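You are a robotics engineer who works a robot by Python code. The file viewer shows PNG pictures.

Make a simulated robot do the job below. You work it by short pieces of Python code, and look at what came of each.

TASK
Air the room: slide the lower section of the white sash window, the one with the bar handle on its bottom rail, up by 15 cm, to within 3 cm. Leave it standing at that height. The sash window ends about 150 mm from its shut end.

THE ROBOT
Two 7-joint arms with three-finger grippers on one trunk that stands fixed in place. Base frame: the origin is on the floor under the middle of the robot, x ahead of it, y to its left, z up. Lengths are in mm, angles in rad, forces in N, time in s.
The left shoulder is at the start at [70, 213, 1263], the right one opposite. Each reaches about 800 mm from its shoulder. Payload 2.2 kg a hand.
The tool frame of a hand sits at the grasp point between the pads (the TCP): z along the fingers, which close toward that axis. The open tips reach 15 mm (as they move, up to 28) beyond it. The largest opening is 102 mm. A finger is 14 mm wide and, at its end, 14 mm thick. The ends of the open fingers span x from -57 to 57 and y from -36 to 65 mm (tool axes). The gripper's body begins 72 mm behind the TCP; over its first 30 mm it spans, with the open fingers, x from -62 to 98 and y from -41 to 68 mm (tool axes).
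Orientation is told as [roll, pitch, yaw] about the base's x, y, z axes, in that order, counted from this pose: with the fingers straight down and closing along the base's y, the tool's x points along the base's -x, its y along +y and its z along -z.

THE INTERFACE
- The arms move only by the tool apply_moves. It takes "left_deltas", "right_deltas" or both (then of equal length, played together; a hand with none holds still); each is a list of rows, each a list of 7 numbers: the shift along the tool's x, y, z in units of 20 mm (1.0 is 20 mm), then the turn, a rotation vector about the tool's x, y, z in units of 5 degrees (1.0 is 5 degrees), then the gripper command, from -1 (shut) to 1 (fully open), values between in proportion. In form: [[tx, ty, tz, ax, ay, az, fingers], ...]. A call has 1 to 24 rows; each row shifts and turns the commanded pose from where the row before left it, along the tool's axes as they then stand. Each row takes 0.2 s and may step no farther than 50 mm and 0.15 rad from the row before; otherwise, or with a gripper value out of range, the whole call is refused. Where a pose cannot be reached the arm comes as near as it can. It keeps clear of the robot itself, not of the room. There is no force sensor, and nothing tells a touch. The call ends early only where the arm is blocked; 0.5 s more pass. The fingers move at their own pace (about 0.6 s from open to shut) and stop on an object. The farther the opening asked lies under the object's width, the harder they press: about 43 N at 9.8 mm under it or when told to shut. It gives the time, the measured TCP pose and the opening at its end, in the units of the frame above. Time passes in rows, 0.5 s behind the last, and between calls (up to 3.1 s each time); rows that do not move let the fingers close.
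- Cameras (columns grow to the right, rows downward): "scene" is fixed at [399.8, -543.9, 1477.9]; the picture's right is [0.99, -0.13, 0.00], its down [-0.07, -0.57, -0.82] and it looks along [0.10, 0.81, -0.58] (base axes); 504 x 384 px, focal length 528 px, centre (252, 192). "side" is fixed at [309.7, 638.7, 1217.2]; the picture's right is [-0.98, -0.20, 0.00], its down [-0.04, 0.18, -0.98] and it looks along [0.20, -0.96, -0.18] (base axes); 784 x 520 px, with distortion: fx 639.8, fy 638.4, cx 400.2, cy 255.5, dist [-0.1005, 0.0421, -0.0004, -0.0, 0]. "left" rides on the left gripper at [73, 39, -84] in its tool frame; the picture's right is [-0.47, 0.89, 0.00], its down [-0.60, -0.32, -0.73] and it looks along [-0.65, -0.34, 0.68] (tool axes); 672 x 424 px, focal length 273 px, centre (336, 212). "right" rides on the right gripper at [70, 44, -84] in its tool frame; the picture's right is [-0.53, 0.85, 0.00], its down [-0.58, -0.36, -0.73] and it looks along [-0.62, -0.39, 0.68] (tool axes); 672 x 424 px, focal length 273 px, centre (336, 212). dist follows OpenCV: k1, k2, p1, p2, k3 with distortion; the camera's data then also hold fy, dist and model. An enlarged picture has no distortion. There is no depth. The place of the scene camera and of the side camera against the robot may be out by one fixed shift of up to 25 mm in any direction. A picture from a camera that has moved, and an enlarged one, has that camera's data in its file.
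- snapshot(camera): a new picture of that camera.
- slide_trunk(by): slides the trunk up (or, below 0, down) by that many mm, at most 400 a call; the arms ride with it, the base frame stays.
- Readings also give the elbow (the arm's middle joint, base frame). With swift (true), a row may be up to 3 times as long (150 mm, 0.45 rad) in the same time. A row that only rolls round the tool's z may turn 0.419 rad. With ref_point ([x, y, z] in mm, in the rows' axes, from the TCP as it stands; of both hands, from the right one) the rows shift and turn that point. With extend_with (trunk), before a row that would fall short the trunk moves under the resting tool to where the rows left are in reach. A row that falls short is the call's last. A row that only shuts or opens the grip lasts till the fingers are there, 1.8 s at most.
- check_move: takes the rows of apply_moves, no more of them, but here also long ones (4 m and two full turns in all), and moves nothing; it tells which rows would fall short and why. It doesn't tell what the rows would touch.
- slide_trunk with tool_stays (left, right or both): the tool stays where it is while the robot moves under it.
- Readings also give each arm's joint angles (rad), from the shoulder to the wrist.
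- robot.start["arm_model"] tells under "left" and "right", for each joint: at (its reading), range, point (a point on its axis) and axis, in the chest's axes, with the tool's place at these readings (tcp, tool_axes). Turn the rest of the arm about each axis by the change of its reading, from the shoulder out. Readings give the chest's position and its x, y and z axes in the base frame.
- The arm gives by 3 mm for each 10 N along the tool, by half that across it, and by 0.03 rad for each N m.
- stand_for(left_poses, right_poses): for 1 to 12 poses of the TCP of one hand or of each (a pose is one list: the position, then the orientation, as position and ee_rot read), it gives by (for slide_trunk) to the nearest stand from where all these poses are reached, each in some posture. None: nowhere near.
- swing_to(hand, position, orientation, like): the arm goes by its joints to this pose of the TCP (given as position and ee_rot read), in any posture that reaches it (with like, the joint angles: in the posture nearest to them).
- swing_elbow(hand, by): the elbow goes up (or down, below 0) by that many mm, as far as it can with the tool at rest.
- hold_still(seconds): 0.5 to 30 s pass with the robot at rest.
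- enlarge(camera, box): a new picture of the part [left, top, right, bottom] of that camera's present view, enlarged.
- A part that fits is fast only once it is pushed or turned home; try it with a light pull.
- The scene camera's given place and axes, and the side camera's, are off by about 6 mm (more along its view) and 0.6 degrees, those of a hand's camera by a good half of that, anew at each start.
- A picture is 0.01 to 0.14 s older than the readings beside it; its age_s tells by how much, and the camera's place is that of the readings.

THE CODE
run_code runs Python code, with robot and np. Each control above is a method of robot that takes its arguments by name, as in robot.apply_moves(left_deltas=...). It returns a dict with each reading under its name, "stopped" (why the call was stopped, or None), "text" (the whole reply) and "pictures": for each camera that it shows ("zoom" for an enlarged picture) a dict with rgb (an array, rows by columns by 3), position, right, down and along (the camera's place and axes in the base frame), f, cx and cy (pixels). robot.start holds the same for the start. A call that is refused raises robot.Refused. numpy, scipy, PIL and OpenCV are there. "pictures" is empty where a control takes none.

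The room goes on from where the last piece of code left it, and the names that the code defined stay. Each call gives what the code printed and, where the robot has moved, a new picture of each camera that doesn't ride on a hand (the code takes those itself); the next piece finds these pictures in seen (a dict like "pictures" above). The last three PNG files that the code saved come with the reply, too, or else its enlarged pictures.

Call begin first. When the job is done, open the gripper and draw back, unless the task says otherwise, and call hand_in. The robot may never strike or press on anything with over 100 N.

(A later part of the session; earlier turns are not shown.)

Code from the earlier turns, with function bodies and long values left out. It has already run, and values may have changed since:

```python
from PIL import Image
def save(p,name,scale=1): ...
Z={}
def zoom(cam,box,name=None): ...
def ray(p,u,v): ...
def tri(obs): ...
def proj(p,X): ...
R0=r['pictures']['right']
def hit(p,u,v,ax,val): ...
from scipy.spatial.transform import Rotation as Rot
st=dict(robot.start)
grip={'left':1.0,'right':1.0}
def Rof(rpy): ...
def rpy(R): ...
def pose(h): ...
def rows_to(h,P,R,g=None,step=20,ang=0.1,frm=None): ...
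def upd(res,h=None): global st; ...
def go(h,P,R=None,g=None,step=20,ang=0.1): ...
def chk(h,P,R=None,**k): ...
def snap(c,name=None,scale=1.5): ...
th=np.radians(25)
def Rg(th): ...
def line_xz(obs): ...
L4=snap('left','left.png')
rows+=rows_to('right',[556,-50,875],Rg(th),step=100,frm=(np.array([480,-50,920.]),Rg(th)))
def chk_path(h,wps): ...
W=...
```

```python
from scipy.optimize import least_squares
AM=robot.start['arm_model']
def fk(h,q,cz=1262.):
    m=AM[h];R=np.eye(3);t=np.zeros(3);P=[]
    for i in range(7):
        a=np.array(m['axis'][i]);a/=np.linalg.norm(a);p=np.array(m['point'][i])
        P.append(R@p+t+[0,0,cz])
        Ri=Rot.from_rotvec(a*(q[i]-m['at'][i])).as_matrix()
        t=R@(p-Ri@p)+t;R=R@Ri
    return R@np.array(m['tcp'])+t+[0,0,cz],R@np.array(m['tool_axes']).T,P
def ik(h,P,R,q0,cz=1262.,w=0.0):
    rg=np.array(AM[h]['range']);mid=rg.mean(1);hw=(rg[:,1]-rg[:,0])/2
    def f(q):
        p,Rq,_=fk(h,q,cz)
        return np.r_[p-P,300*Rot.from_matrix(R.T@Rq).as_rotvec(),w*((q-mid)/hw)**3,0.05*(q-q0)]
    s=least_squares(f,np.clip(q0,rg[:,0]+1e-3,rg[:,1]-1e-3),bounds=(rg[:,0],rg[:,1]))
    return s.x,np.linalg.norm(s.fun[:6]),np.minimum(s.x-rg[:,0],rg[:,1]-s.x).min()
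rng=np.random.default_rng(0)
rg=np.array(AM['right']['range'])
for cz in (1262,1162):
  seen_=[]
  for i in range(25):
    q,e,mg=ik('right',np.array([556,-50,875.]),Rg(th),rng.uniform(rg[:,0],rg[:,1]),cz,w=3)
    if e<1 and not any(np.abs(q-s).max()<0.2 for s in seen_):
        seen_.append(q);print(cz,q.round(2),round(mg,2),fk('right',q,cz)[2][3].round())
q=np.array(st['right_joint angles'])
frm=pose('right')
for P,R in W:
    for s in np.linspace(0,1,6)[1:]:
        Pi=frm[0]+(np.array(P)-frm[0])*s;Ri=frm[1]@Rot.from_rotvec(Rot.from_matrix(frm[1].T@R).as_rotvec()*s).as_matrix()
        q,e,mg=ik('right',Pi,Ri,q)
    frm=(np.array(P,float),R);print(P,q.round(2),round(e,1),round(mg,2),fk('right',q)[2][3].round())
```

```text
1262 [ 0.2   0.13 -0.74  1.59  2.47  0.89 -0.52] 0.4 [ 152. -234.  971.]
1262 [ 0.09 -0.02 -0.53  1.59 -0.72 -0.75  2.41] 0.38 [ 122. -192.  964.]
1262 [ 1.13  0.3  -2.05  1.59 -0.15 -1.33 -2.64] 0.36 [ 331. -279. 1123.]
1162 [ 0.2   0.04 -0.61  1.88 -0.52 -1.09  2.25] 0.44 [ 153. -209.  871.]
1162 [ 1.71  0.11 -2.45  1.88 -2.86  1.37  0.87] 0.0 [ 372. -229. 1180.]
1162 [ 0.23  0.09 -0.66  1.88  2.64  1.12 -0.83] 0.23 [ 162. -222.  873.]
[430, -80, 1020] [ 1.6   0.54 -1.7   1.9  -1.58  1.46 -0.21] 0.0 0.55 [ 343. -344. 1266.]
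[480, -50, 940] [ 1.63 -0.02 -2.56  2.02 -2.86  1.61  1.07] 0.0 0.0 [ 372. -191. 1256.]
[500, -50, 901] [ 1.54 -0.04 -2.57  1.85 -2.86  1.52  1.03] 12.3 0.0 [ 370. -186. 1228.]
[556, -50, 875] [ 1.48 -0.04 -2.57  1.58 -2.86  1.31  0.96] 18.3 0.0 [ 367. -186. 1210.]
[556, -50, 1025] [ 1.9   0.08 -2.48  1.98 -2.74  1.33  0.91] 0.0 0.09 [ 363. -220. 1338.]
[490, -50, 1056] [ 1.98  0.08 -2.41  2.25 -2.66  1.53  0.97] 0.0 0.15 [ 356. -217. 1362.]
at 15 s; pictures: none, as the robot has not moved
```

```python
def hand_pts(p,R):
    loc=np.array([[57,-36,15],[-57,-36,15],[0,65,15],[98,68,-72],[-62,68,-72],[-62,-41,-72],[98,-41,-72],[100,70,-120],[0,0,0]])
    return p+loc@R.T
def sim(h,qa,qb,n=10,cz=1262):
    for s in np.linspace(0,1,n+1):
        q=qa+(qb-qa)*s;p,R,P=fk(h,q,cz);hp=hand_pts(p,R)
        print(round(s,2),'tcp',p.round(),'xmax',hp[:,0].max().round(),'xmin',hp[:,0].min().round(),'ymax',hp[:,1].max().round(),'zmin',hp[:,2].min().round(),'wrist',P[5].round(),'elb',P[3].round())
q0=np.array(st['right_joint angles'])
for nm,qs in (('b1',[1.13,0.3,-2.05,1.59,-0.15,-1.33,-2.64]),('b2',[0.09,-0.02,-0.53,1.59,-0.72,-0.75,2.41]),('a',[0.2,0.13,-0.74,1.59,2.47,0.89,-0.52])):
    print(nm)
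    for P in ([556,-50,1025],[556,-50,875],[480,-50,920],[400,-100,940]):
        q,e,mg=ik('right',np.array(P,float),Rg(th),np.array(qs),w=3);print(P,q.round(2),round(e,1),round(mg,2),fk('right',q)[2][3].round())
    sim('right',q0,q)
```

```text
b1
[556, -50, 1025] [ 1.65  0.32 -2.18  1.98  0.25 -1.44 -2.58] 0.0 0.39 [ 364. -284. 1268.]
[556, -50, 875] [ 1.13  0.3  -2.05  1.59 -0.15 -1.33 -2.64] 0.0 0.36 [ 331. -279. 1123.]
[480, -50, 920] [ 1.18  0.35 -2.1   1.97 -0.14 -1.63 -2.65] 0.0 0.35 [ 334. -294. 1138.]
[400, -100, 940] [ 0.94  0.6  -2.    2.29 -0.43 -1.79 -2.85] 0.1 0.15 [ 276. -363. 1098.]
0.0 tcp [ 438. -188. 1256.] xmax 500.0 xmin 338.0 ymax -118.0 zmin 1241.0 wrist [ 438. -189. 1470.] elb [ 291. -398. 1356.]
0.1 tcp [ 444. -108. 1206.] xmax 513.0 xmin 341.0 ymax -42.0 zmin 1181.0 wrist [ 451. -170. 1410.] elb [ 303. -394. 1332.]
0.2 tcp [ 438.  -34. 1175.] xmax 511.0 xmin 337.0 ymax 27.0 zmin 1140.0 wrist [ 455. -154. 1350.] elb [ 312. -390. 1307.]
0.3 tcp [ 431.   27. 1159.] xmax 503.0 xmin 333.0 ymax 78.0 zmin 1119.0 wrist [ 449. -140. 1291.] elb [ 318. -387. 1281.]
0.4 tcp [ 432.   69. 1152.] xmax 495.0 xmin 331.0 ymax 108.0 zmin 1112.0 wrist [ 433. -128. 1235.] elb [ 321. -383. 1254.]
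0.5 tcp [ 442.   89. 1143.] xmax 498.0 xmin 330.0 ymax 116.0 zmin 1102.0 wrist [ 409. -118. 1183.] elb [ 321. -380. 1227.]
0.6 tcp [ 458.   87. 1122.] xmax 511.0 xmin 333.0 ymax 122.0 zmin 1078.0 wrist [ 378. -110. 1137.] elb [ 318. -376. 1200.]
0.7 tcp [ 471.   64. 1086.] xmax 516.0 xmin 337.0 ymax 114.0 zmin 1036.0 wrist [ 340. -104. 1098.] elb [ 312. -373. 1173.]
0.8 tcp [ 470.   21. 1036.] xmax 503.0 xmin 339.0 ymax 81.0 zmin 985.0 wrist [ 298. -101. 1067.] elb [ 303. -369. 1147.]
0.9 tcp [447. -35. 983.] xmax 482.0 xmin 335.0 ymax 40.0 zmin 934.0 wrist [ 253. -100. 1044.] elb [ 291. -366. 1121.]
1.0 tcp [ 400. -100.  940.] xmax 441.0 xmin 317.0 ymax -0.0 zmin 901.0 wrist [ 207. -100. 1030.] elb [ 276. -363. 1098.]
b2
[556, -50, 1025] [ 0.29  0.04 -0.63  1.98 -0.45 -1.26  2.19] 0.0 0.44 [ 177. -209.  979.]
[556, -50, 875] [ 0.09 -0.02 -0.53  1.59 -0.72 -0.75  2.41] 0.0 0.38 [ 122. -192.  964.]
[480, -50, 920] [-0.1   0.04 -0.62  1.97 -0.73 -0.94  2.33] 0.0 0.44 [  62. -209.  959.]
[400, -100, 940] [-0.41  0.15 -0.55  2.29 -0.73 -0.9   2.24] 0.0 0.22 [ -28. -242.  977.]
0.0 tcp [ 438. -188. 1256.] xmax 500.0 xmin 338.0 ymax -118.0 zmin 1241.0 wrist [ 438. -189. 1470.] elb [ 291. -398. 1356.]
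0.1 tcp [ 432.  -97. 1196.] xmax 520.0 xmin 334.0 ymax -27.0 zmin 1162.0 wrist [ 454. -158. 1399.] elb [ 317. -384. 1305.]
0.2 tcp [ 405.  -11. 1163.] xmax 511.0 xmin 326.0 ymax 41.0 zmin 1110.0 wrist [ 455. -133. 1331.] elb [ 330. -369. 1248.]
0.3 tcp [ 374.   59. 1161.] xmax 472.0 xmin 326.0 ymax 95.0 zmin 1104.0 wrist [ 444. -112. 1268.] elb [ 328. -354. 1187.]
0.4 tcp [ 358.  104. 1180.] xmax 498.0 xmin 298.0 ymax 130.0 zmin 1104.0 wrist [ 422.  -97. 1213.] elb [ 310. -338. 1126.]
0.5 tcp [ 366.  122. 1204.] xmax 500.0 xmin 298.0 ymax 151.0 zmin 1105.0 wrist [ 394.  -86. 1165.] elb [ 278. -322. 1070.]
0.6 tcp [ 396.  111. 1212.] xmax 488.0 xmin 309.0 ymax 153.0 zmin 1074.0 wrist [ 361.  -81. 1125.] elb [ 232. -307. 1023.]
0.7 tcp [ 436.   76. 1189.] xmax 499.0 xmin 320.0 ymax 131.0 zmin 1028.0 wrist [ 325.  -80. 1093.] elb [ 174. -291.  988.]
0.8 tcp [ 462.   23. 1128.] xmax 497.0 xmin 327.0 ymax 83.0 zmin 1005.0 wrist [ 288.  -83. 1066.] elb [ 109. -274.  968.]
0.9 tcp [ 455.  -38. 1038.] xmax 486.0 xmin 310.0 ymax 60.0 zmin 957.0 wrist [ 248.  -90. 1045.] elb [  40. -258.  964.]
1.0 tcp [ 400. -100.  940.] xmax 441.0 xmin 317.0 ymax 0.0 zmin 901.0 wrist [ 207. -100. 1030.] elb [ -28. -242.  977.]
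a
[556, -50, 1025] [ 0.28  0.03 -0.62  1.98  2.68  1.25 -0.96] 0.0 0.18 [ 175. -206.  978.]
[556, -50, 875] [ 0.2   0.13 -0.74  1.59  2.46  0.88 -0.52] 0.0 0.4 [ 152. -234.  971.]
[480, -50, 920] [ 0.01  0.18 -0.77  1.97  2.43  1.07 -0.64] 0.0 0.43 [  95. -248.  962.]
[400, -100, 940] [-0.2   0.4  -0.79  2.29  2.38  1.14 -0.6 ] 0.1 0.22 [  32. -312.  978.]
0.0 tcp [ 438. -188. 1256.] xmax 500.0 xmin 338.0 ymax -118.0 zmin 1241.0 wrist [ 438. -189. 1470.] elb [ 291. -398. 1356.]
0.1 tcp [ 362. -127. 1213.] xmax 449.0 xmin 304.0 ymax -60.0 zmin 1168.0 wrist [ 455. -167. 1401.] elb [ 312. -390. 1309.]
0.2 tcp [ 286.  -90. 1221.] xmax 387.0 xmin 237.0 ymax -25.0 zmin 1156.0 wrist [ 458. -149. 1333.] elb [ 322. -381. 1258.]
0.3 tcp [ 242.  -80. 1265.] xmax 364.0 xmin 213.0 ymax -17.0 zmin 1195.0 wrist [ 448. -133. 1270.] elb [ 321. -373. 1204.]
0.4 tcp [ 245.  -93. 1317.] xmax 410.0 xmin 198.0 ymax -19.0 zmin 1221.0 wrist [ 429. -120. 1212.] elb [ 308. -365. 1151.]
0.5 tcp [ 294. -118. 1346.] xmax 450.0 xmin 232.0 ymax -36.0 zmin 1248.0 wrist [ 401. -110. 1162.] elb [ 283. -356. 1101.]
0.6 tcp [ 367. -145. 1329.] xmax 466.0 xmin 304.0 ymax -51.0 zmin 1226.0 wrist [ 368. -103. 1120.] elb [ 248. -347. 1056.]
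0.7 tcp [ 434. -161. 1261.] xmax 496.0 xmin 335.0 ymax -30.0 zmin 1146.0 wrist [ 330.  -98. 1086.] elb [ 203. -339. 1020.]
0.8 tcp [ 469. -160. 1155.] xmax 516.0 xmin 368.0 ymax -10.0 zmin 1040.0 wrist [ 289.  -96. 1060.] elb [ 150. -330.  994.]
0.9 tcp [ 457. -139. 1038.] xmax 479.0 xmin 363.0 ymax 2.0 zmin 964.0 wrist [ 248.  -97. 1041.] elb [  92. -321.  980.]
1.0 tcp [ 400. -100.  940.] xmax 441.0 xmin 317.0 ymax 0.0 zmin 901.0 wrist [ 207. -100. 1030.] elb [  32. -312.  978.]
at 15 s; pictures: none, as the robot has not moved
```

```python
go('left',[380,310,1237],Rof([0,0,0]))
qB,e,mg=ik('right',np.array([420,-90,950.]),Rg(th),np.array([1.0,0.5,-2.05,2.2,-0.3,-1.7,-2.75]),w=3);print(qB.round(2),e,mg)
q0=np.array(st['right_joint angles'])
for s in (0.2,0.4):
    q=q0+(qB-q0)*s;p,R,_=fk('right',q,st['chest position'][2]);print('aim',p.round(),q.round(2))
    res=upd(robot.swing_to(hand='right',position=[float(x) for x in p],orientation=[float(x) for x in rpy(R)],like=[float(x) for x in q]),'right')
    if res['stopped'] or np.abs(np.array(st['right_joint angles'])-q).max()>0.4: break
```

```text
left [381.2, 309.2, 1237.9] [0.002, 0.0, 0.003] w 99.9 j [2.218, 1.176, -1.693, 1.944, 1.984, -1.918, 0.829] elbow [183.5, 481.5, 1345.9] chest z 1263.9 stopped None
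[ 1.09  0.54 -2.07  2.27 -0.29 -1.8  -2.77] 0.06616788178959092 0.2096699452240265
aim [ 435.  -29. 1183.] [ 1.78  0.71 -1.52  1.83 -1.03  1.2  -2.21]
right [434.9, -28.0, 1182.6] [0.603, -0.005, 0.162] w 100.0 j [1.784, 0.705, -1.531, 1.827, -1.023, 1.201, -2.21] elbow [311.6, -387.5, 1315.3] chest z 1264.0 stopped None
aim [ 430.   77. 1166.] [ 1.6   0.66 -1.66  1.94 -0.84  0.45 -2.35]
right [429.2, 77.1, 1167.0] [1.166, 0.02, 0.012] w 99.9 j [1.543, 0.665, -1.599, 1.939, -0.937, 0.48, -2.29] elbow [322.3, -375.7, 1259.1] chest z 1268.0 stopped None
at 20 s; pictures: scene, side
```

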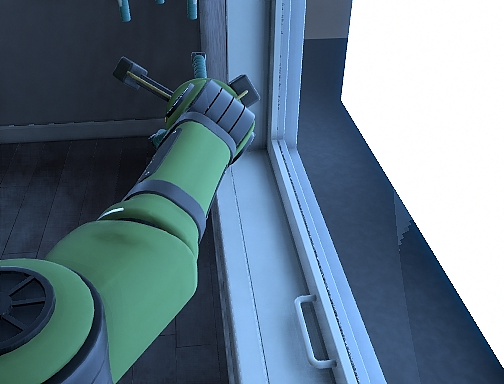

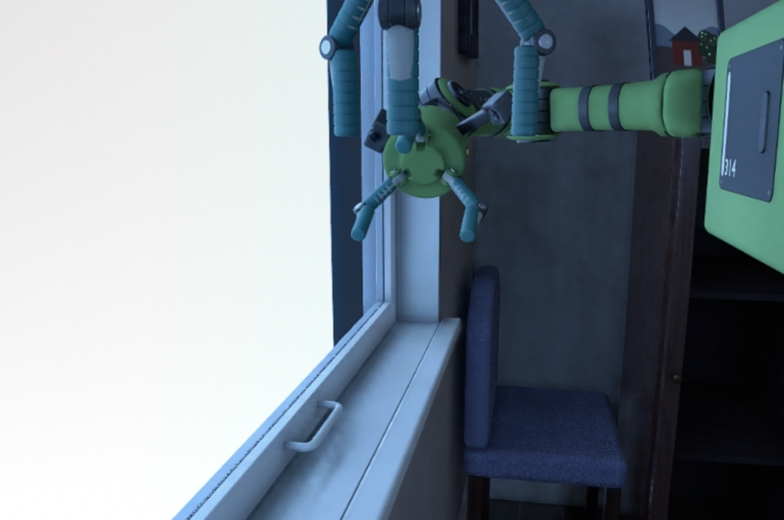

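```python
for s in (0.65,0.83,1.0):
    q=q0+(qB-q0)*s;p,R,_=fk('right',q,st['chest position'][2]);print('aim',p.round(),q.round(2))
    res=upd(robot.swing_to(hand='right',position=[float(x) for x in p],orientation=[float(x) for x in rpy(R)],like=[float(x) for x in q]),'right')
    if res['stopped'] or np.abs(np.array(st['right_joint angles'])-q).max()>0.4: break
R1=snap('right','right.png')
W=[([480,-50,920],Rg(th)),([500,-50,901],Rg(th)),([556,-50,875],Rg(th)),([556,-50,1025],Rg(th)),([490,-50,1056],Rg(th))]
chk_path('right',W)
```

```text
aim [ 472.   89. 1123.] [ 1.39  0.61 -1.83  2.08 -0.61 -0.49 -2.53]
right [471.2, 90.3, 1123.9] [1.495, 0.243, -0.532] w 99.9 j [1.405, 0.607, -1.841, 2.08, -0.613, -0.496, -2.513] elbow [328.5, -361.2, 1215.4] chest z 1264.9 stopped None
aim [ 478.   18. 1031.] [ 1.23  0.57 -1.95  2.17 -0.45 -1.16 -2.65]
right [478.4, 18.0, 1030.4] [1.344, 0.278, -1.095] w 99.9 j [1.248, 0.564, -1.976, 2.164, -0.456, -1.162, -2.628] elbow [321.9, -351.4, 1172.7] chest z 1267.3 stopped None
aim [420. -90. 955.] [ 1.09  0.54 -2.07  2.27 -0.29 -1.8  -2.77]
right [419.7, -88.9, 953.9] [1.138, 0.002, -1.568] w 99.9 j [1.073, 0.545, -2.053, 2.269, -0.311, -1.791, -2.784] elbow [302.7, -346.9, 1124.6] chest z 1266.4 stopped None
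1 2 3 5 6 every row is in reach
at 25 s; pictures: scene, side, right.png
```

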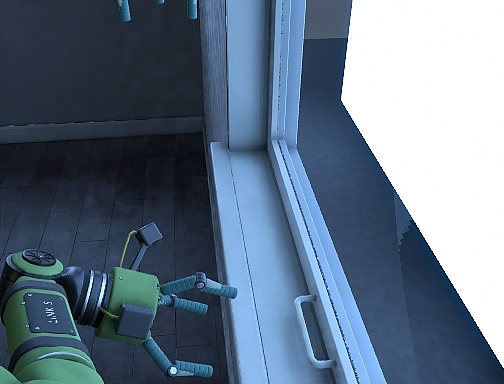

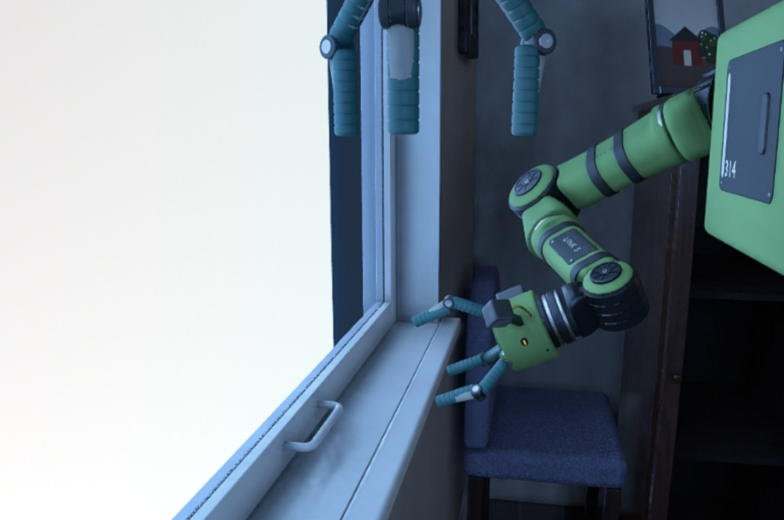

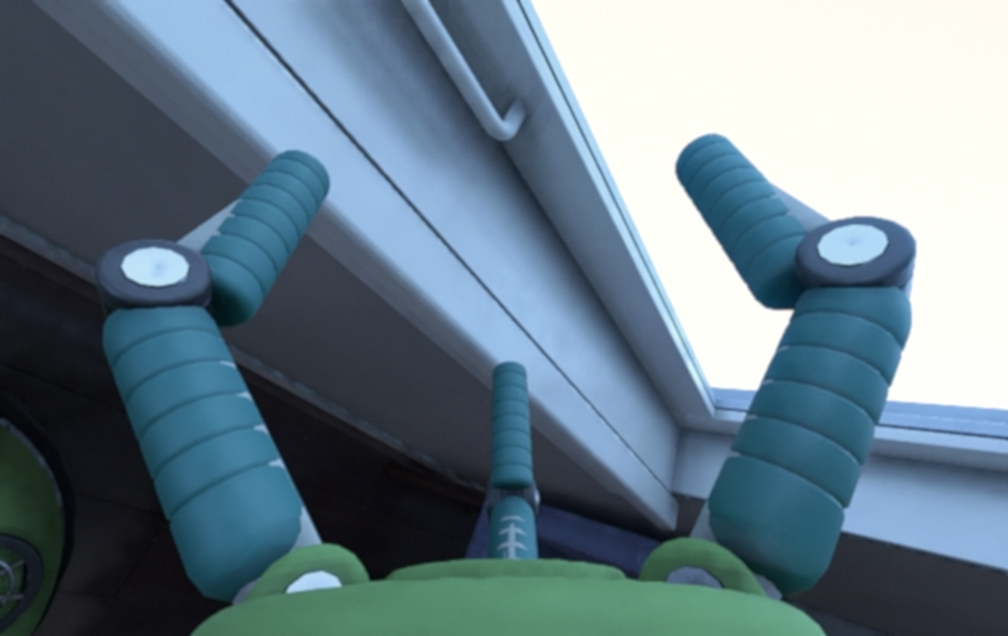

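```python
go('right',[485,-50,925],Rg(th),g=-0.35,step=12)
upd(robot.apply_moves(right_deltas=[[0,0,0,0,0,0,-0.35]]),'right')
R2=snap('right','right.png')
S2=zoom('side',[270,340,490,470],'z1.png')
C2=zoom('scene',[190,250,370,384],'z2.png')
print({k:v for k,v in R2.items() if k!='rgb'})
```

```text
right [486.4, -51.9, 926.1] [1.132, 0.001, -1.573] w 31.5 j [1.082, 0.414, -1.969, 1.96, -0.202, -1.595, -2.773] elbow [318.6, -309.5, 1123.1] chest z 1266.4 stopped None
right [485.9, -52.0, 926.4] [1.132, 0.003, -1.573] w 31.5 j [1.082, 0.415, -1.969, 1.962, -0.202, -1.595, -2.773] elbow [319.1, -314.4, 1119.1] chest z 1266.4 stopped None
side (521, 784, 3) {'position': array([ 309.7,  638.7, 1217.2]), 'right': array([-0.9797, -0.2005,  0.    ]), 'down': array([-0.0369,  0.1801, -0.983 ]), 'along': array([ 0.1971, -0.963 , -0.1838]), 'f': 2247.3, 'cx': 464.3, 'cy': -272.2, 'age_s': 0.115}
scene (384, 504, 3) {'position': array([ 399.8, -543.9, 1477.9]), 'right': array([ 0.992 , -0.1261,  0.    ]), 'down': array([-0.0727, -0.5721, -0.8169]), 'along': array([ 0.103 ,  0.8104, -0.5767]), 'f': 1477.0, 'cx': 173.6, 'cy': -153.6, 'age_s': 0.119}
{'position': array([ 427.3,   16.8, 1002.6]), 'right': array([ 0.3591, -0.5353,  0.7645]), 'down': array([-0.8167, -0.5767, -0.0201]), 'along': array([ 0.4517, -0.6171, -0.6443]), 'f': 272.6, 'cx': 336.0, 'cy': 212.0, 'age_s': 0.039}
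at 27 s; pictures: scene, side, right.png, z1.png, z2.png
```

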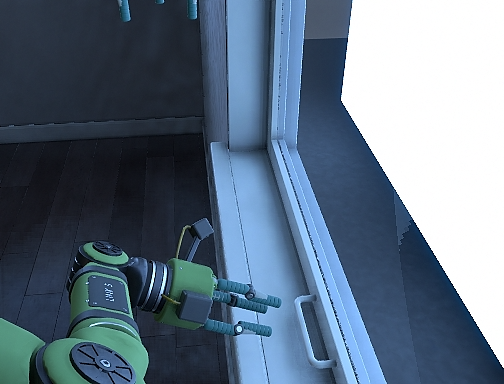

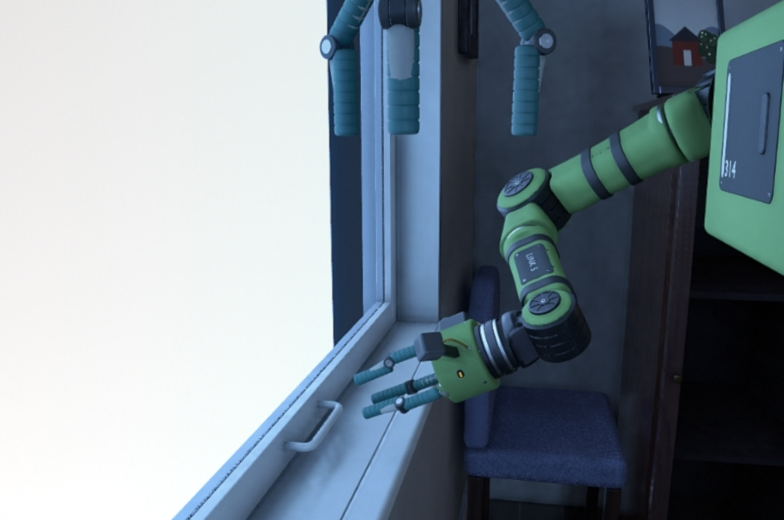

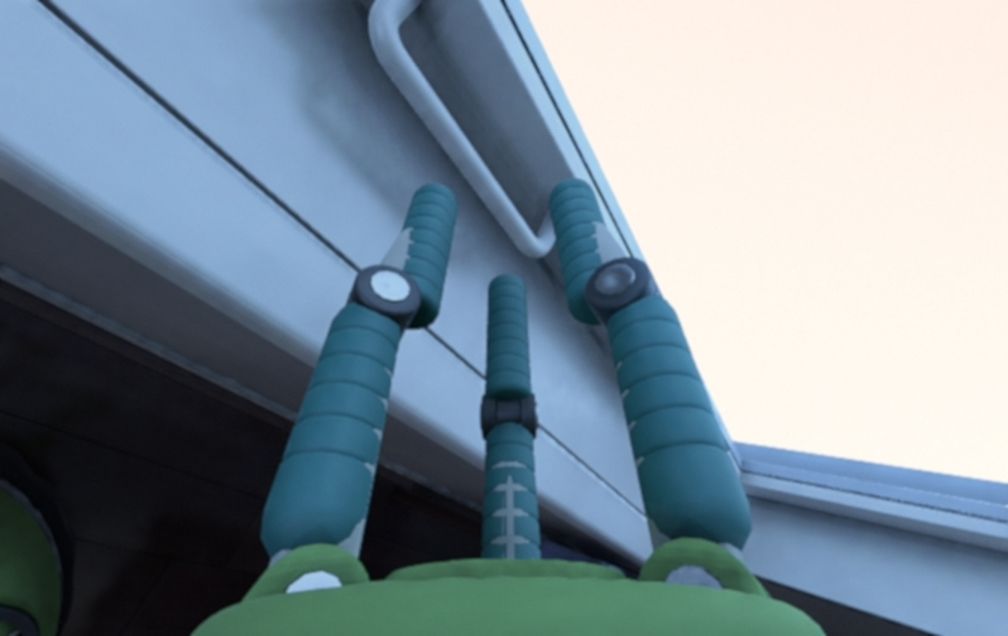

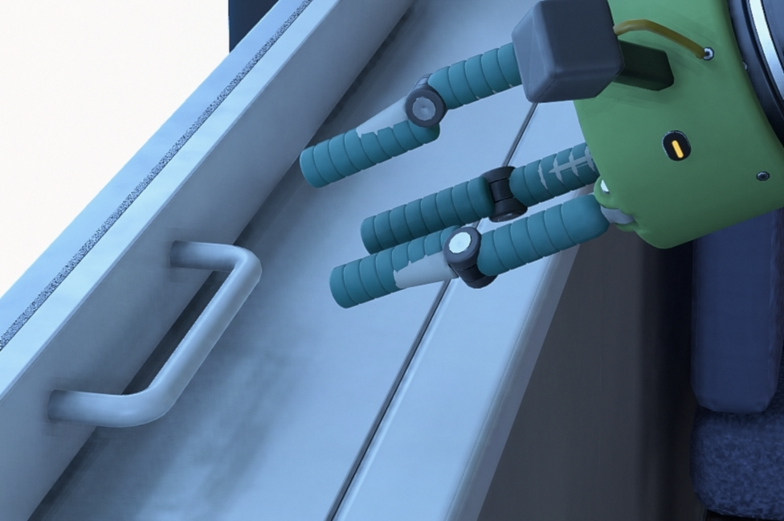

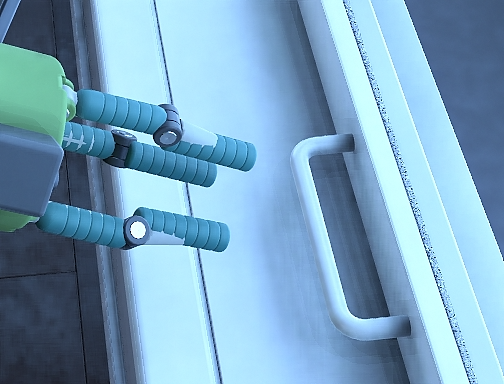

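```python
p,R=pose('right')
tips=[tri([(S2,306,168),(C2,253,157)]),tri([(S2,337,289),(C2,214,175)]),tri([(S2,367,235),(C2,227,238)])]
for t in tips: print(t,(R.T@(t[0]-p)).round(1))
cen=np.mean([t[0] for t in tips],0);print('centre',cen,'tool',R.T@(cen-p), 'shift if tip at 27:',p+R@[0,0,27]-cen)
print('foot+',tri([(S2,54,405),(C2,352,143)]),'foot-',tri([(S2,174,254),(C2,408,326)]))
# bar axis from planes
def line2(obs):
    A=[];b=[]
    for p_,u,v in obs:
        o,d=ray(p_,u,v);n=np.array([-d[2],d[0]]);n/=np.linalg.norm(n);A.append(n);b.append(n@o[[0,2]])
    x=np.linalg.lstsq(np.array(A),np.array(b),rcond=None)[0];return x.round(1),(np.array(A)@x-b).round(1)
print('bar fixed',line2([(S2,205,335),(C2,318,240)]))
print('bar right cam',line2([(R2,455/1.5,145/1.5),(R1,455/1.5,65/1.5),(Z['right'],320,150)]))
print('cor- right cam',tri([(R2,537/1.5,256/1.5),(R1,504/1.5,139/1.5),(Z['right'],92,272)]))
print('cor+ right cam',tri([(R2,372/1.5,30/1.5),(Z['right'],537,6)]))
print('sill seam fixed',line2([(S2,385,410),(C2,205,305)]), 'right cam',line2([(R2,200/1.5,135/1.5),(R1,400/1.5,186/1.5),(R0,480/1.5,96/1.5)]))
```

```text
(array([503.2, -47.3, 934.4]), [0.9, 0.9]) [ 4.8 14.6 12.3]
(array([487.4, -27.2, 901.7]), [1.0, 1.0]) [ 24.7 -21.8  11.8]
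(array([487.7, -69.2, 902.7]), [1.2, 1.2]) [-17.3 -20.6  11.7]
centre [492.76666667 -47.9        912.93333333] tool [ 4.07470346 -9.28854681 11.93448415] shift if tip at 27: [17.57546971 -4.11944968  1.99576474]
foot+ (array([570.8,  12.6, 872.4]), [0.8, 0.8]) foot- (array([ 571.5, -108. ,  871.5]), [1.1, 1.1])
bar fixed (array([536.2, 878.2]), array([0., 0.]))
bar right cam (array([554.4, 880. ]), array([ 0., -0., -0.]))
cor- right cam (array([ 553.9, -106.6,  879.4]), [2.5, 2.1, 4.3])
cor+ right cam (array([553.5,  10. , 879.5]), [1.9, 1.9])
sill seam fixed (array([476.2, 853.1]), array([-0., -0.])) right cam (array([489. , 863.9]), array([-1.5,  0.7,  0.9]))
at 27 s; pictures: none, as the robot has not moved
```

```python
import cv2
def fingers(h,w=None,ztip=27.5):
    p,R=pose(h);w=st[h+'_grip_width'] if w is None else w;r=w/2+7;out=[]
    for a in (90,210,330):
        c=r*np.array([np.cos(np.radians(a)),np.sin(np.radians(a))])
        for z in (ztip,ztip-20):
            t=np.linspace(0,2*np.pi,24)
            out.append(p+np.c_[c[0]+7*np.cos(t),c[1]+7*np.sin(t),np.full(24,z)]@R.T)
    return out
def handle(x=554,z=875,yc=-51.5,xr=588.5,rad=5.5):
    t=np.linspace(0,2*np.pi,24);out=[]
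    for y in (-40,0,40): out.append(np.c_[x+rad*np.cos(t),np.full(24,yc+y),z+rad*np.sin(t)])
    for y in (-60,60): out.append(np.c_[np.full(24,xr),yc+y+rad*np.cos(t),z+rad*np.sin(t)])
    for dz in (-26,24): out.append(np.array([[xr,yc-150,z+dz],[xr,yc+90,z+dz]]))
    return out
def overlay(pic,curves,name,shift=(0,0,0),sc=2):
    im=cv2.resize(np.ascontiguousarray(pic['rgb']).astype('uint8'),None,fx=sc,fy=sc,interpolation=cv2.INTER_CUBIC)
    for cs,col in curves:
        for c in cs:
            uv=np.array([proj(pic,X-np.array(shift)) for X in c])*sc
            cv2.polylines(im,[(uv*16).astype(np.int32)],False,col,1,cv2.LINE_AA,4)
    Image.fromarray(im).save(name)
RZ2=zoom('right',[200,0,480,230])
cur=[(fingers('right'),(255,255,0)),(handle(),(255,0,0))]
sh=(17.6,-4.1,2)
overlay(RZ2,cur,'o1.png');overlay(S2,cur,'o2.png',sh,1.7);overlay(C2,cur,'o3.png',sh)
```

```text
right (424, 672, 3) {'position': array([ 427.3,   16.8, 1002.6]), 'right': array([ 0.3591, -0.5353,  0.7645]), 'down': array([-0.8167, -0.5767, -0.0201]), 'along': array([ 0.4517, -0.6171, -0.6443]), 'f': 502.5, 'cx': 328.6, 'cy': 390.8, 'age_s': 0.039}
at 27 s; pictures: o1.png, o2.png, o3.png
```

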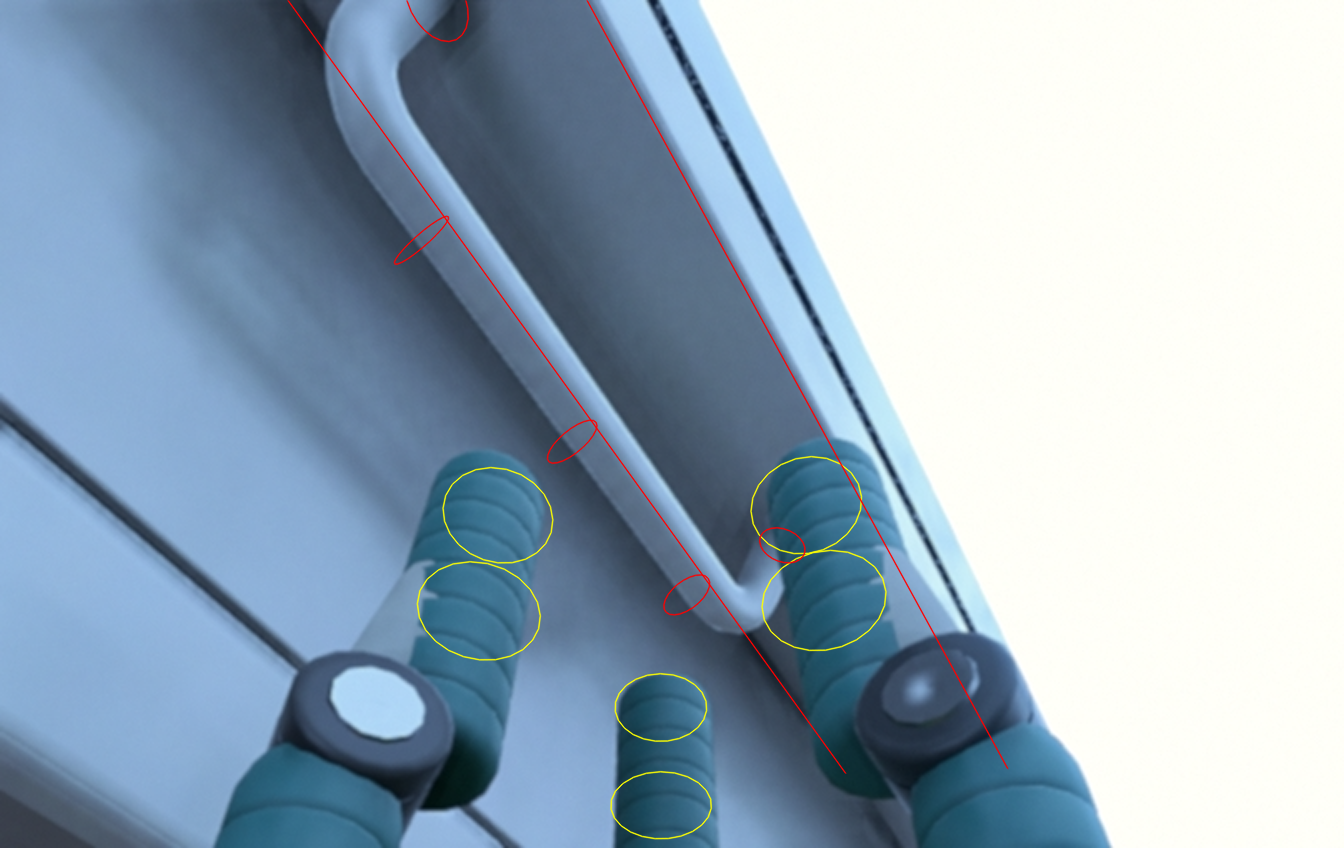

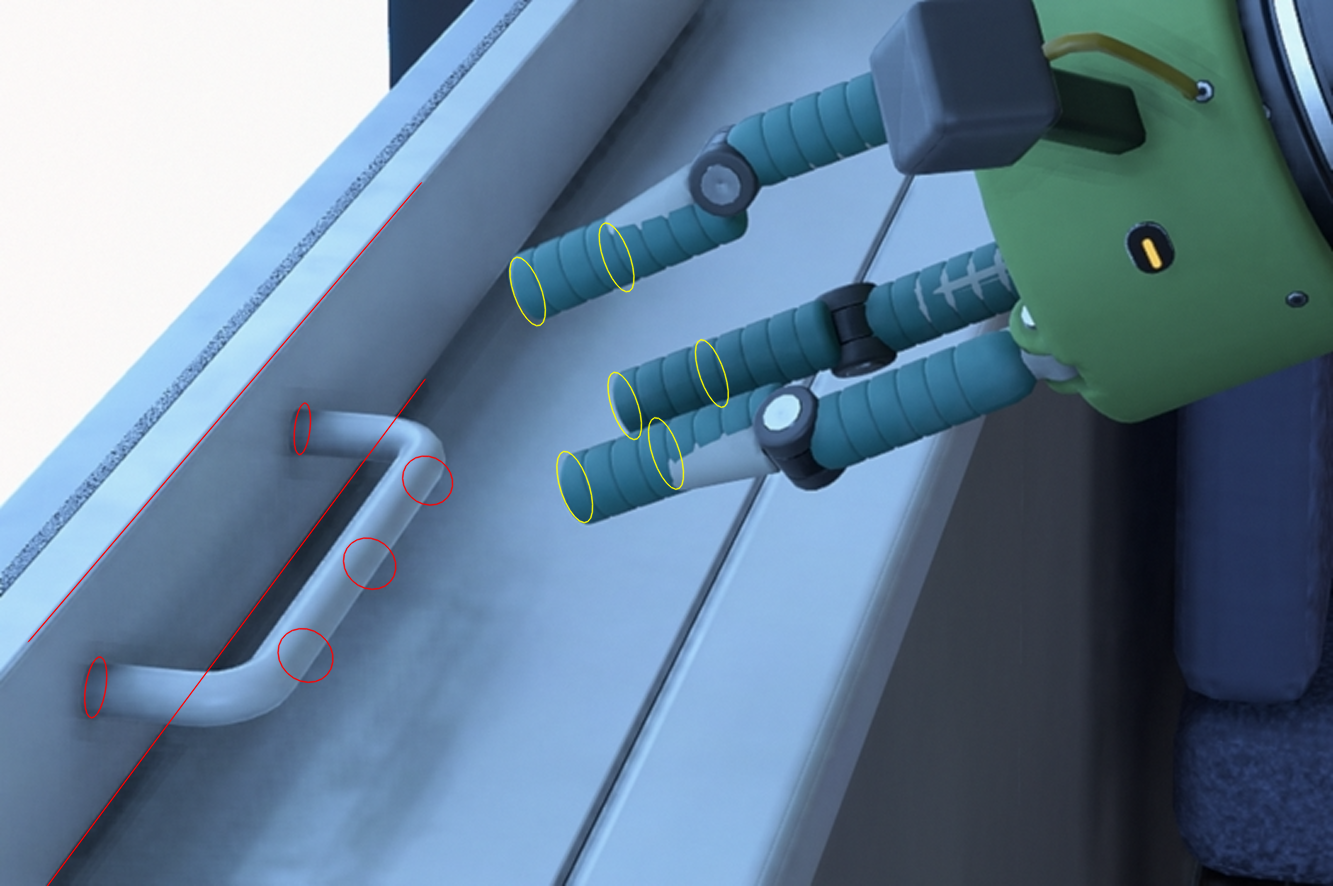

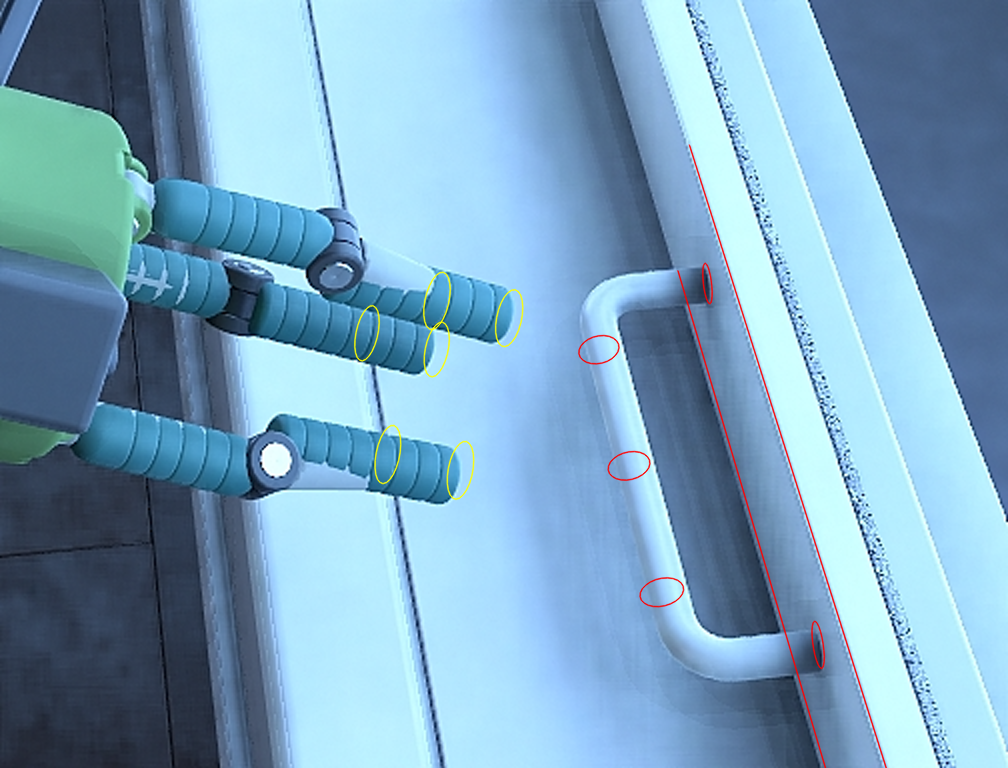

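```python
th=np.radians(21);RG=Rg(th);BAR=np.array([556,-51.5,876.])
go('right',BAR-RG@[0,2,55],RG,g=-0.43,step=8)
go('right',BAR-RG@[0,4,37],RG,step=6)
def look(z=876):
    global RZ,SZ,CZ
    RZ=robot.enlarge(camera='right',box=[200,30,480,260])['pictures']['zoom']
    SZ=robot.enlarge(camera='side',box=[270,370,420,470])['pictures']['zoom']
    CZ=robot.enlarge(camera='scene',box=[230,270,370,384])['pictures']['zoom']
    cur=[(fingers('right',st['right_grip_width']+2.4),(255,255,0)),(handle(556,z,rad=5),(255,0,0))]
    overlay(RZ,cur,'o1.png',sc=1.6);overlay(SZ,cur,'o2.png',sh,1.4);save(CZ,'o3.png',1.6)
    p,R=pose('right');print('bar in tool',(R.T@(np.array([556,-51.5,z])-p)).round(1))
look()
```

```text
right [502.0, -52.3, 893.9] [1.2, -0.007, -1.573] w 26.3 j [1.025, 0.363, -2.011, 1.777, -0.309, -1.527, -2.7] elbow [312.8, -296.2, 1104.2] chest z 1266.4 stopped None
right [521.6, -49.8, 885.3] [1.209, -0.001, -1.567] w 26.3 j [1.025, 0.347, -2.005, 1.693, -0.316, -1.456, -2.676] elbow [314.7, -292.1, 1105.6] chest z 1266.4 stopped None
bar in tool [-1.8  3.5 35.5]
at 30 s; pictures: scene, side, o1.png, o2.png, o3.png
```

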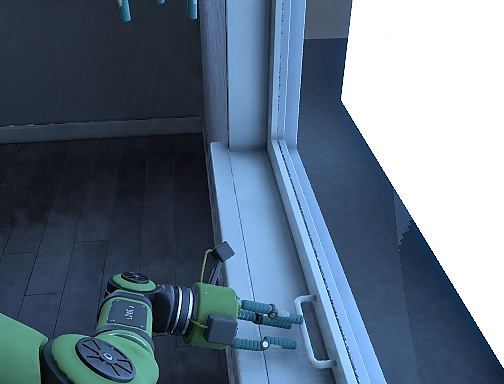

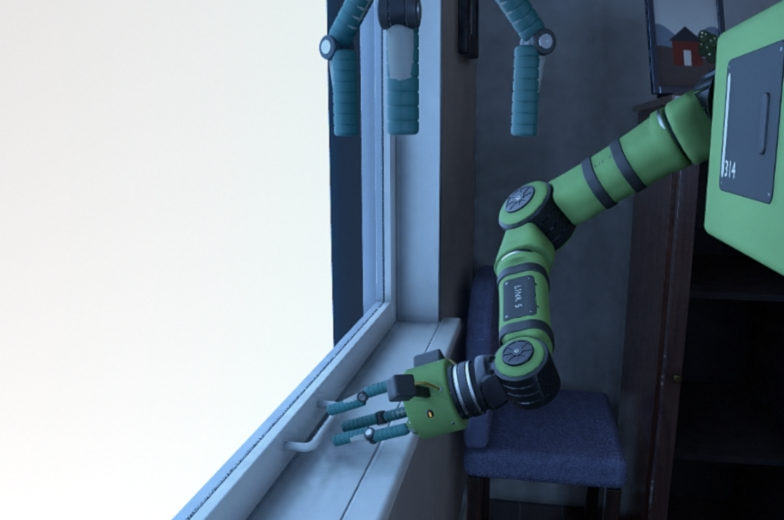

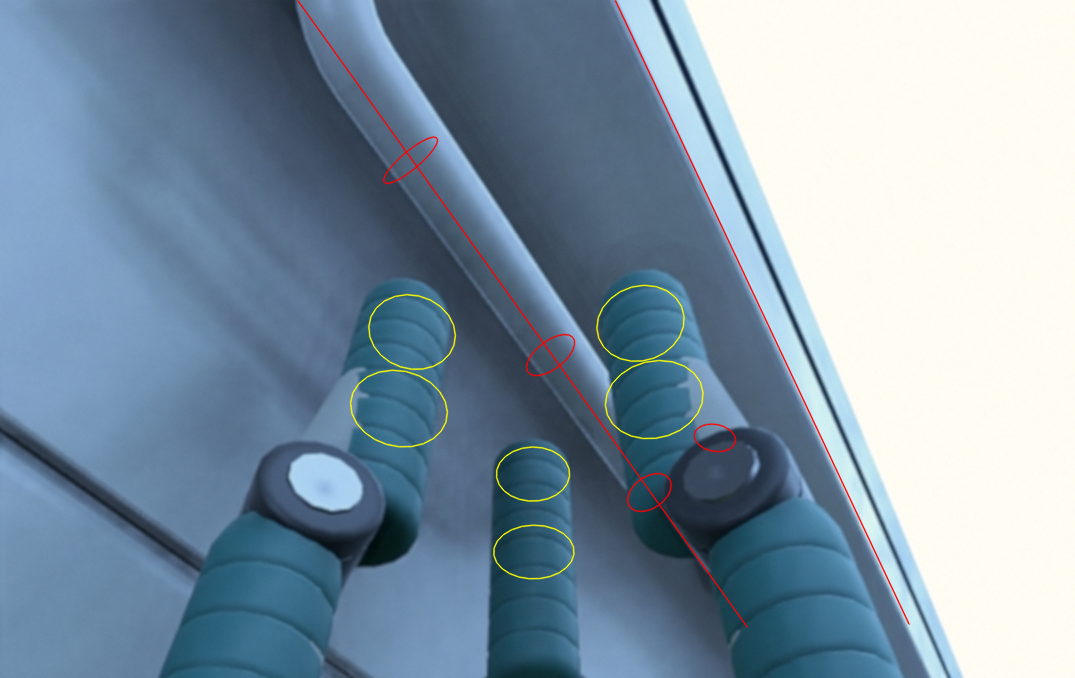

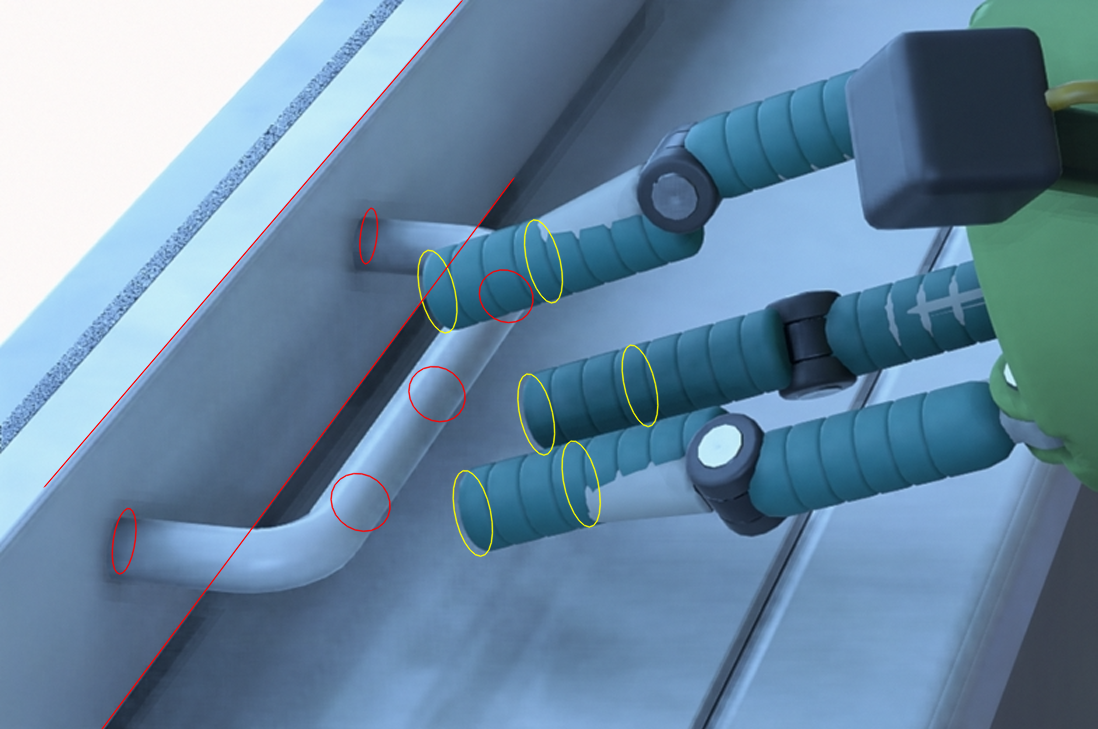

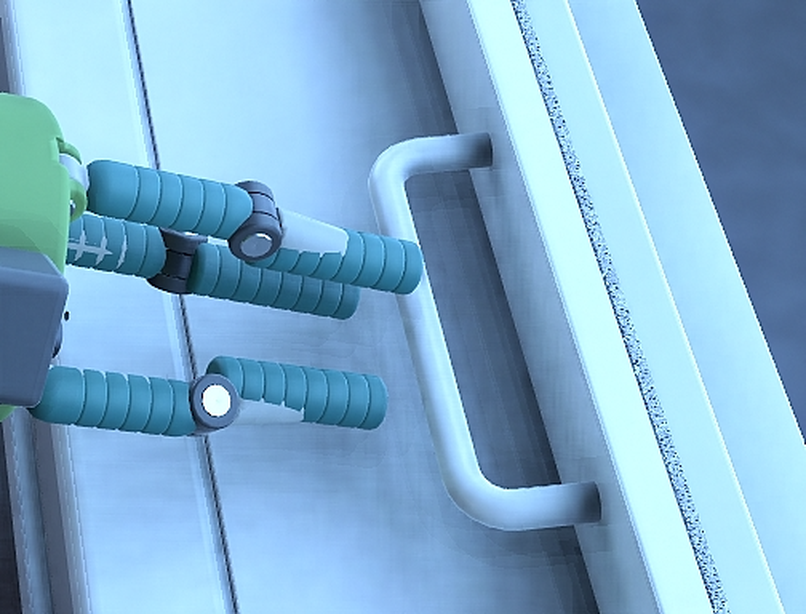

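```python
g=grip['right']
upd(robot.apply_moves(right_deltas=[[-0.01,0,23/20/6,0,0,0,g]]*6),'right')
print(st['chest position'])
look()
```

```text
right [542.9, -51.2, 877.7] [1.209, -0.001, -1.567] w 26.3 j [1.03, 0.328, -1.997, 1.599, -0.305, -1.377, -2.662] elbow [318.9, -284.6, 1106.1] chest z 1266.4 stopped None
[0.3, -0.4, 1266.4]
bar in tool [-0.3  3.  12.9]
at 32 s; pictures: scene, side, o1.png, o2.png, o3.png
```

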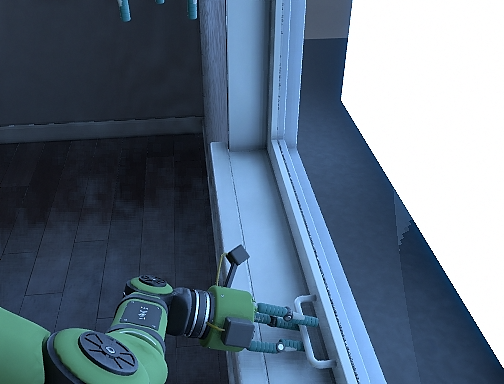

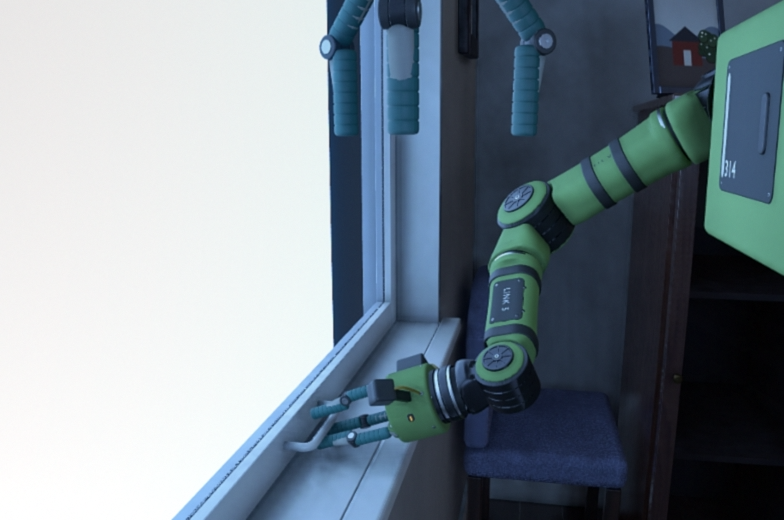

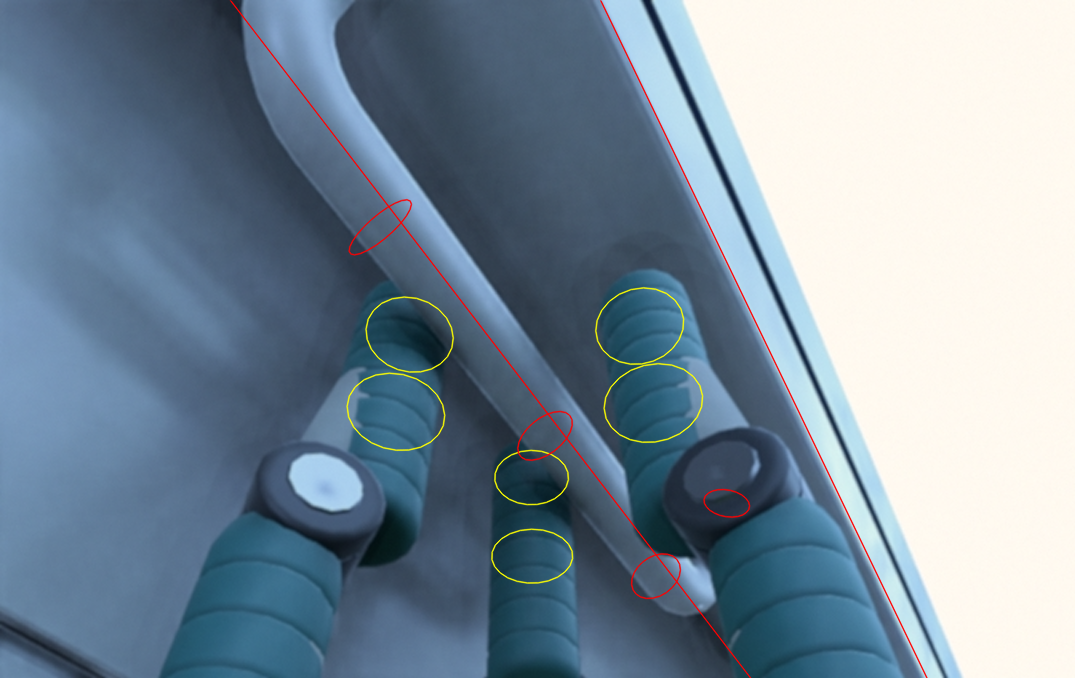

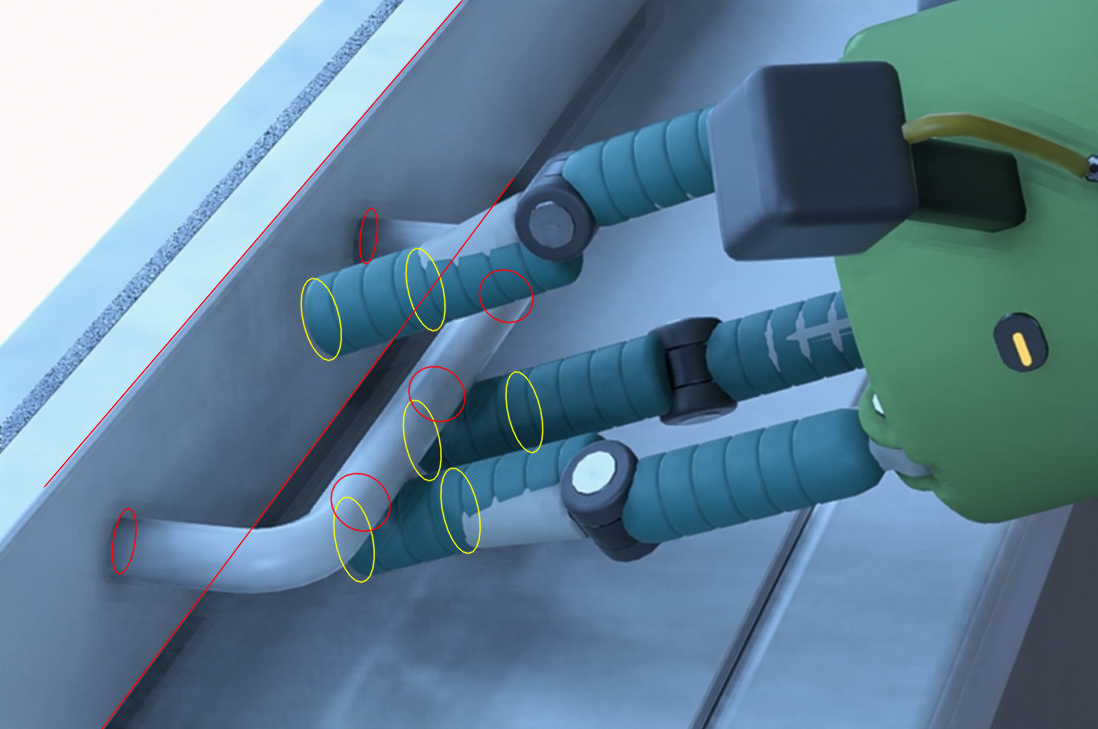

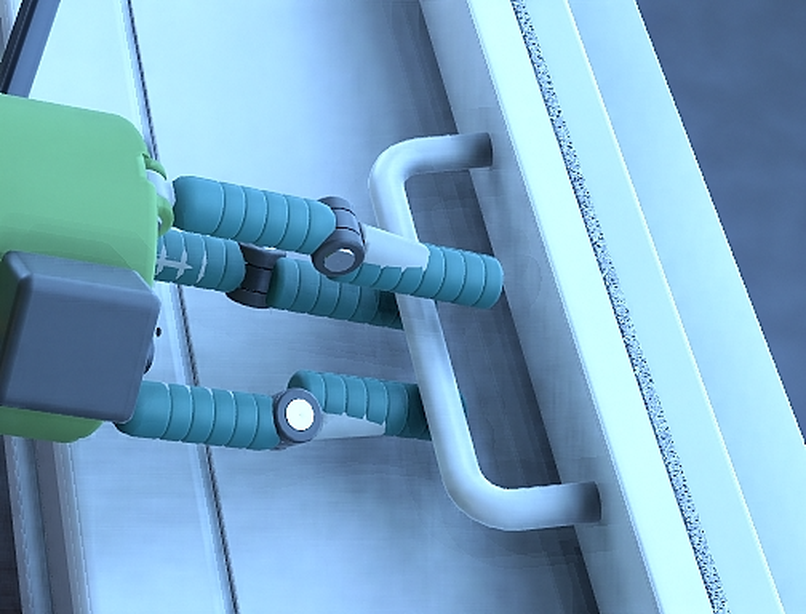

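```python
upd(robot.apply_moves(right_deltas=[[0,0,2/20,0,0,0,g]]*2),'right')
grip['right']=-1.0
upd(robot.apply_moves(right_deltas=[[0,0,0,0,0,0,-0.7],[0,0,0,0,0,0,-1],[0,0,0,0,0,0,-1]]),'right')
print(st['chest position'])
look()
Pg,Rg0=pose('right')
```

```text
right [548.1, -52.0, 874.0] [1.209, -0.001, -1.567] w 26.3 j [1.026, 0.323, -1.997, 1.576, -0.307, -1.361, -2.656] elbow [313.6, -283.1, 1104.5] chest z 1266.4 stopped None
right [548.0, -51.8, 874.0] [1.209, -0.003, -1.567] w 14.4 j [1.028, 0.323, -1.997, 1.576, -0.305, -1.361, -2.658] elbow [313.6, -283.1, 1104.5] chest z 1266.4 stopped None
[0.3, -0.4, 1266.4]
bar in tool [0.3 4.7 6.8]
at 34 s; pictures: scene, side, o1.png, o2.png, o3.png
```

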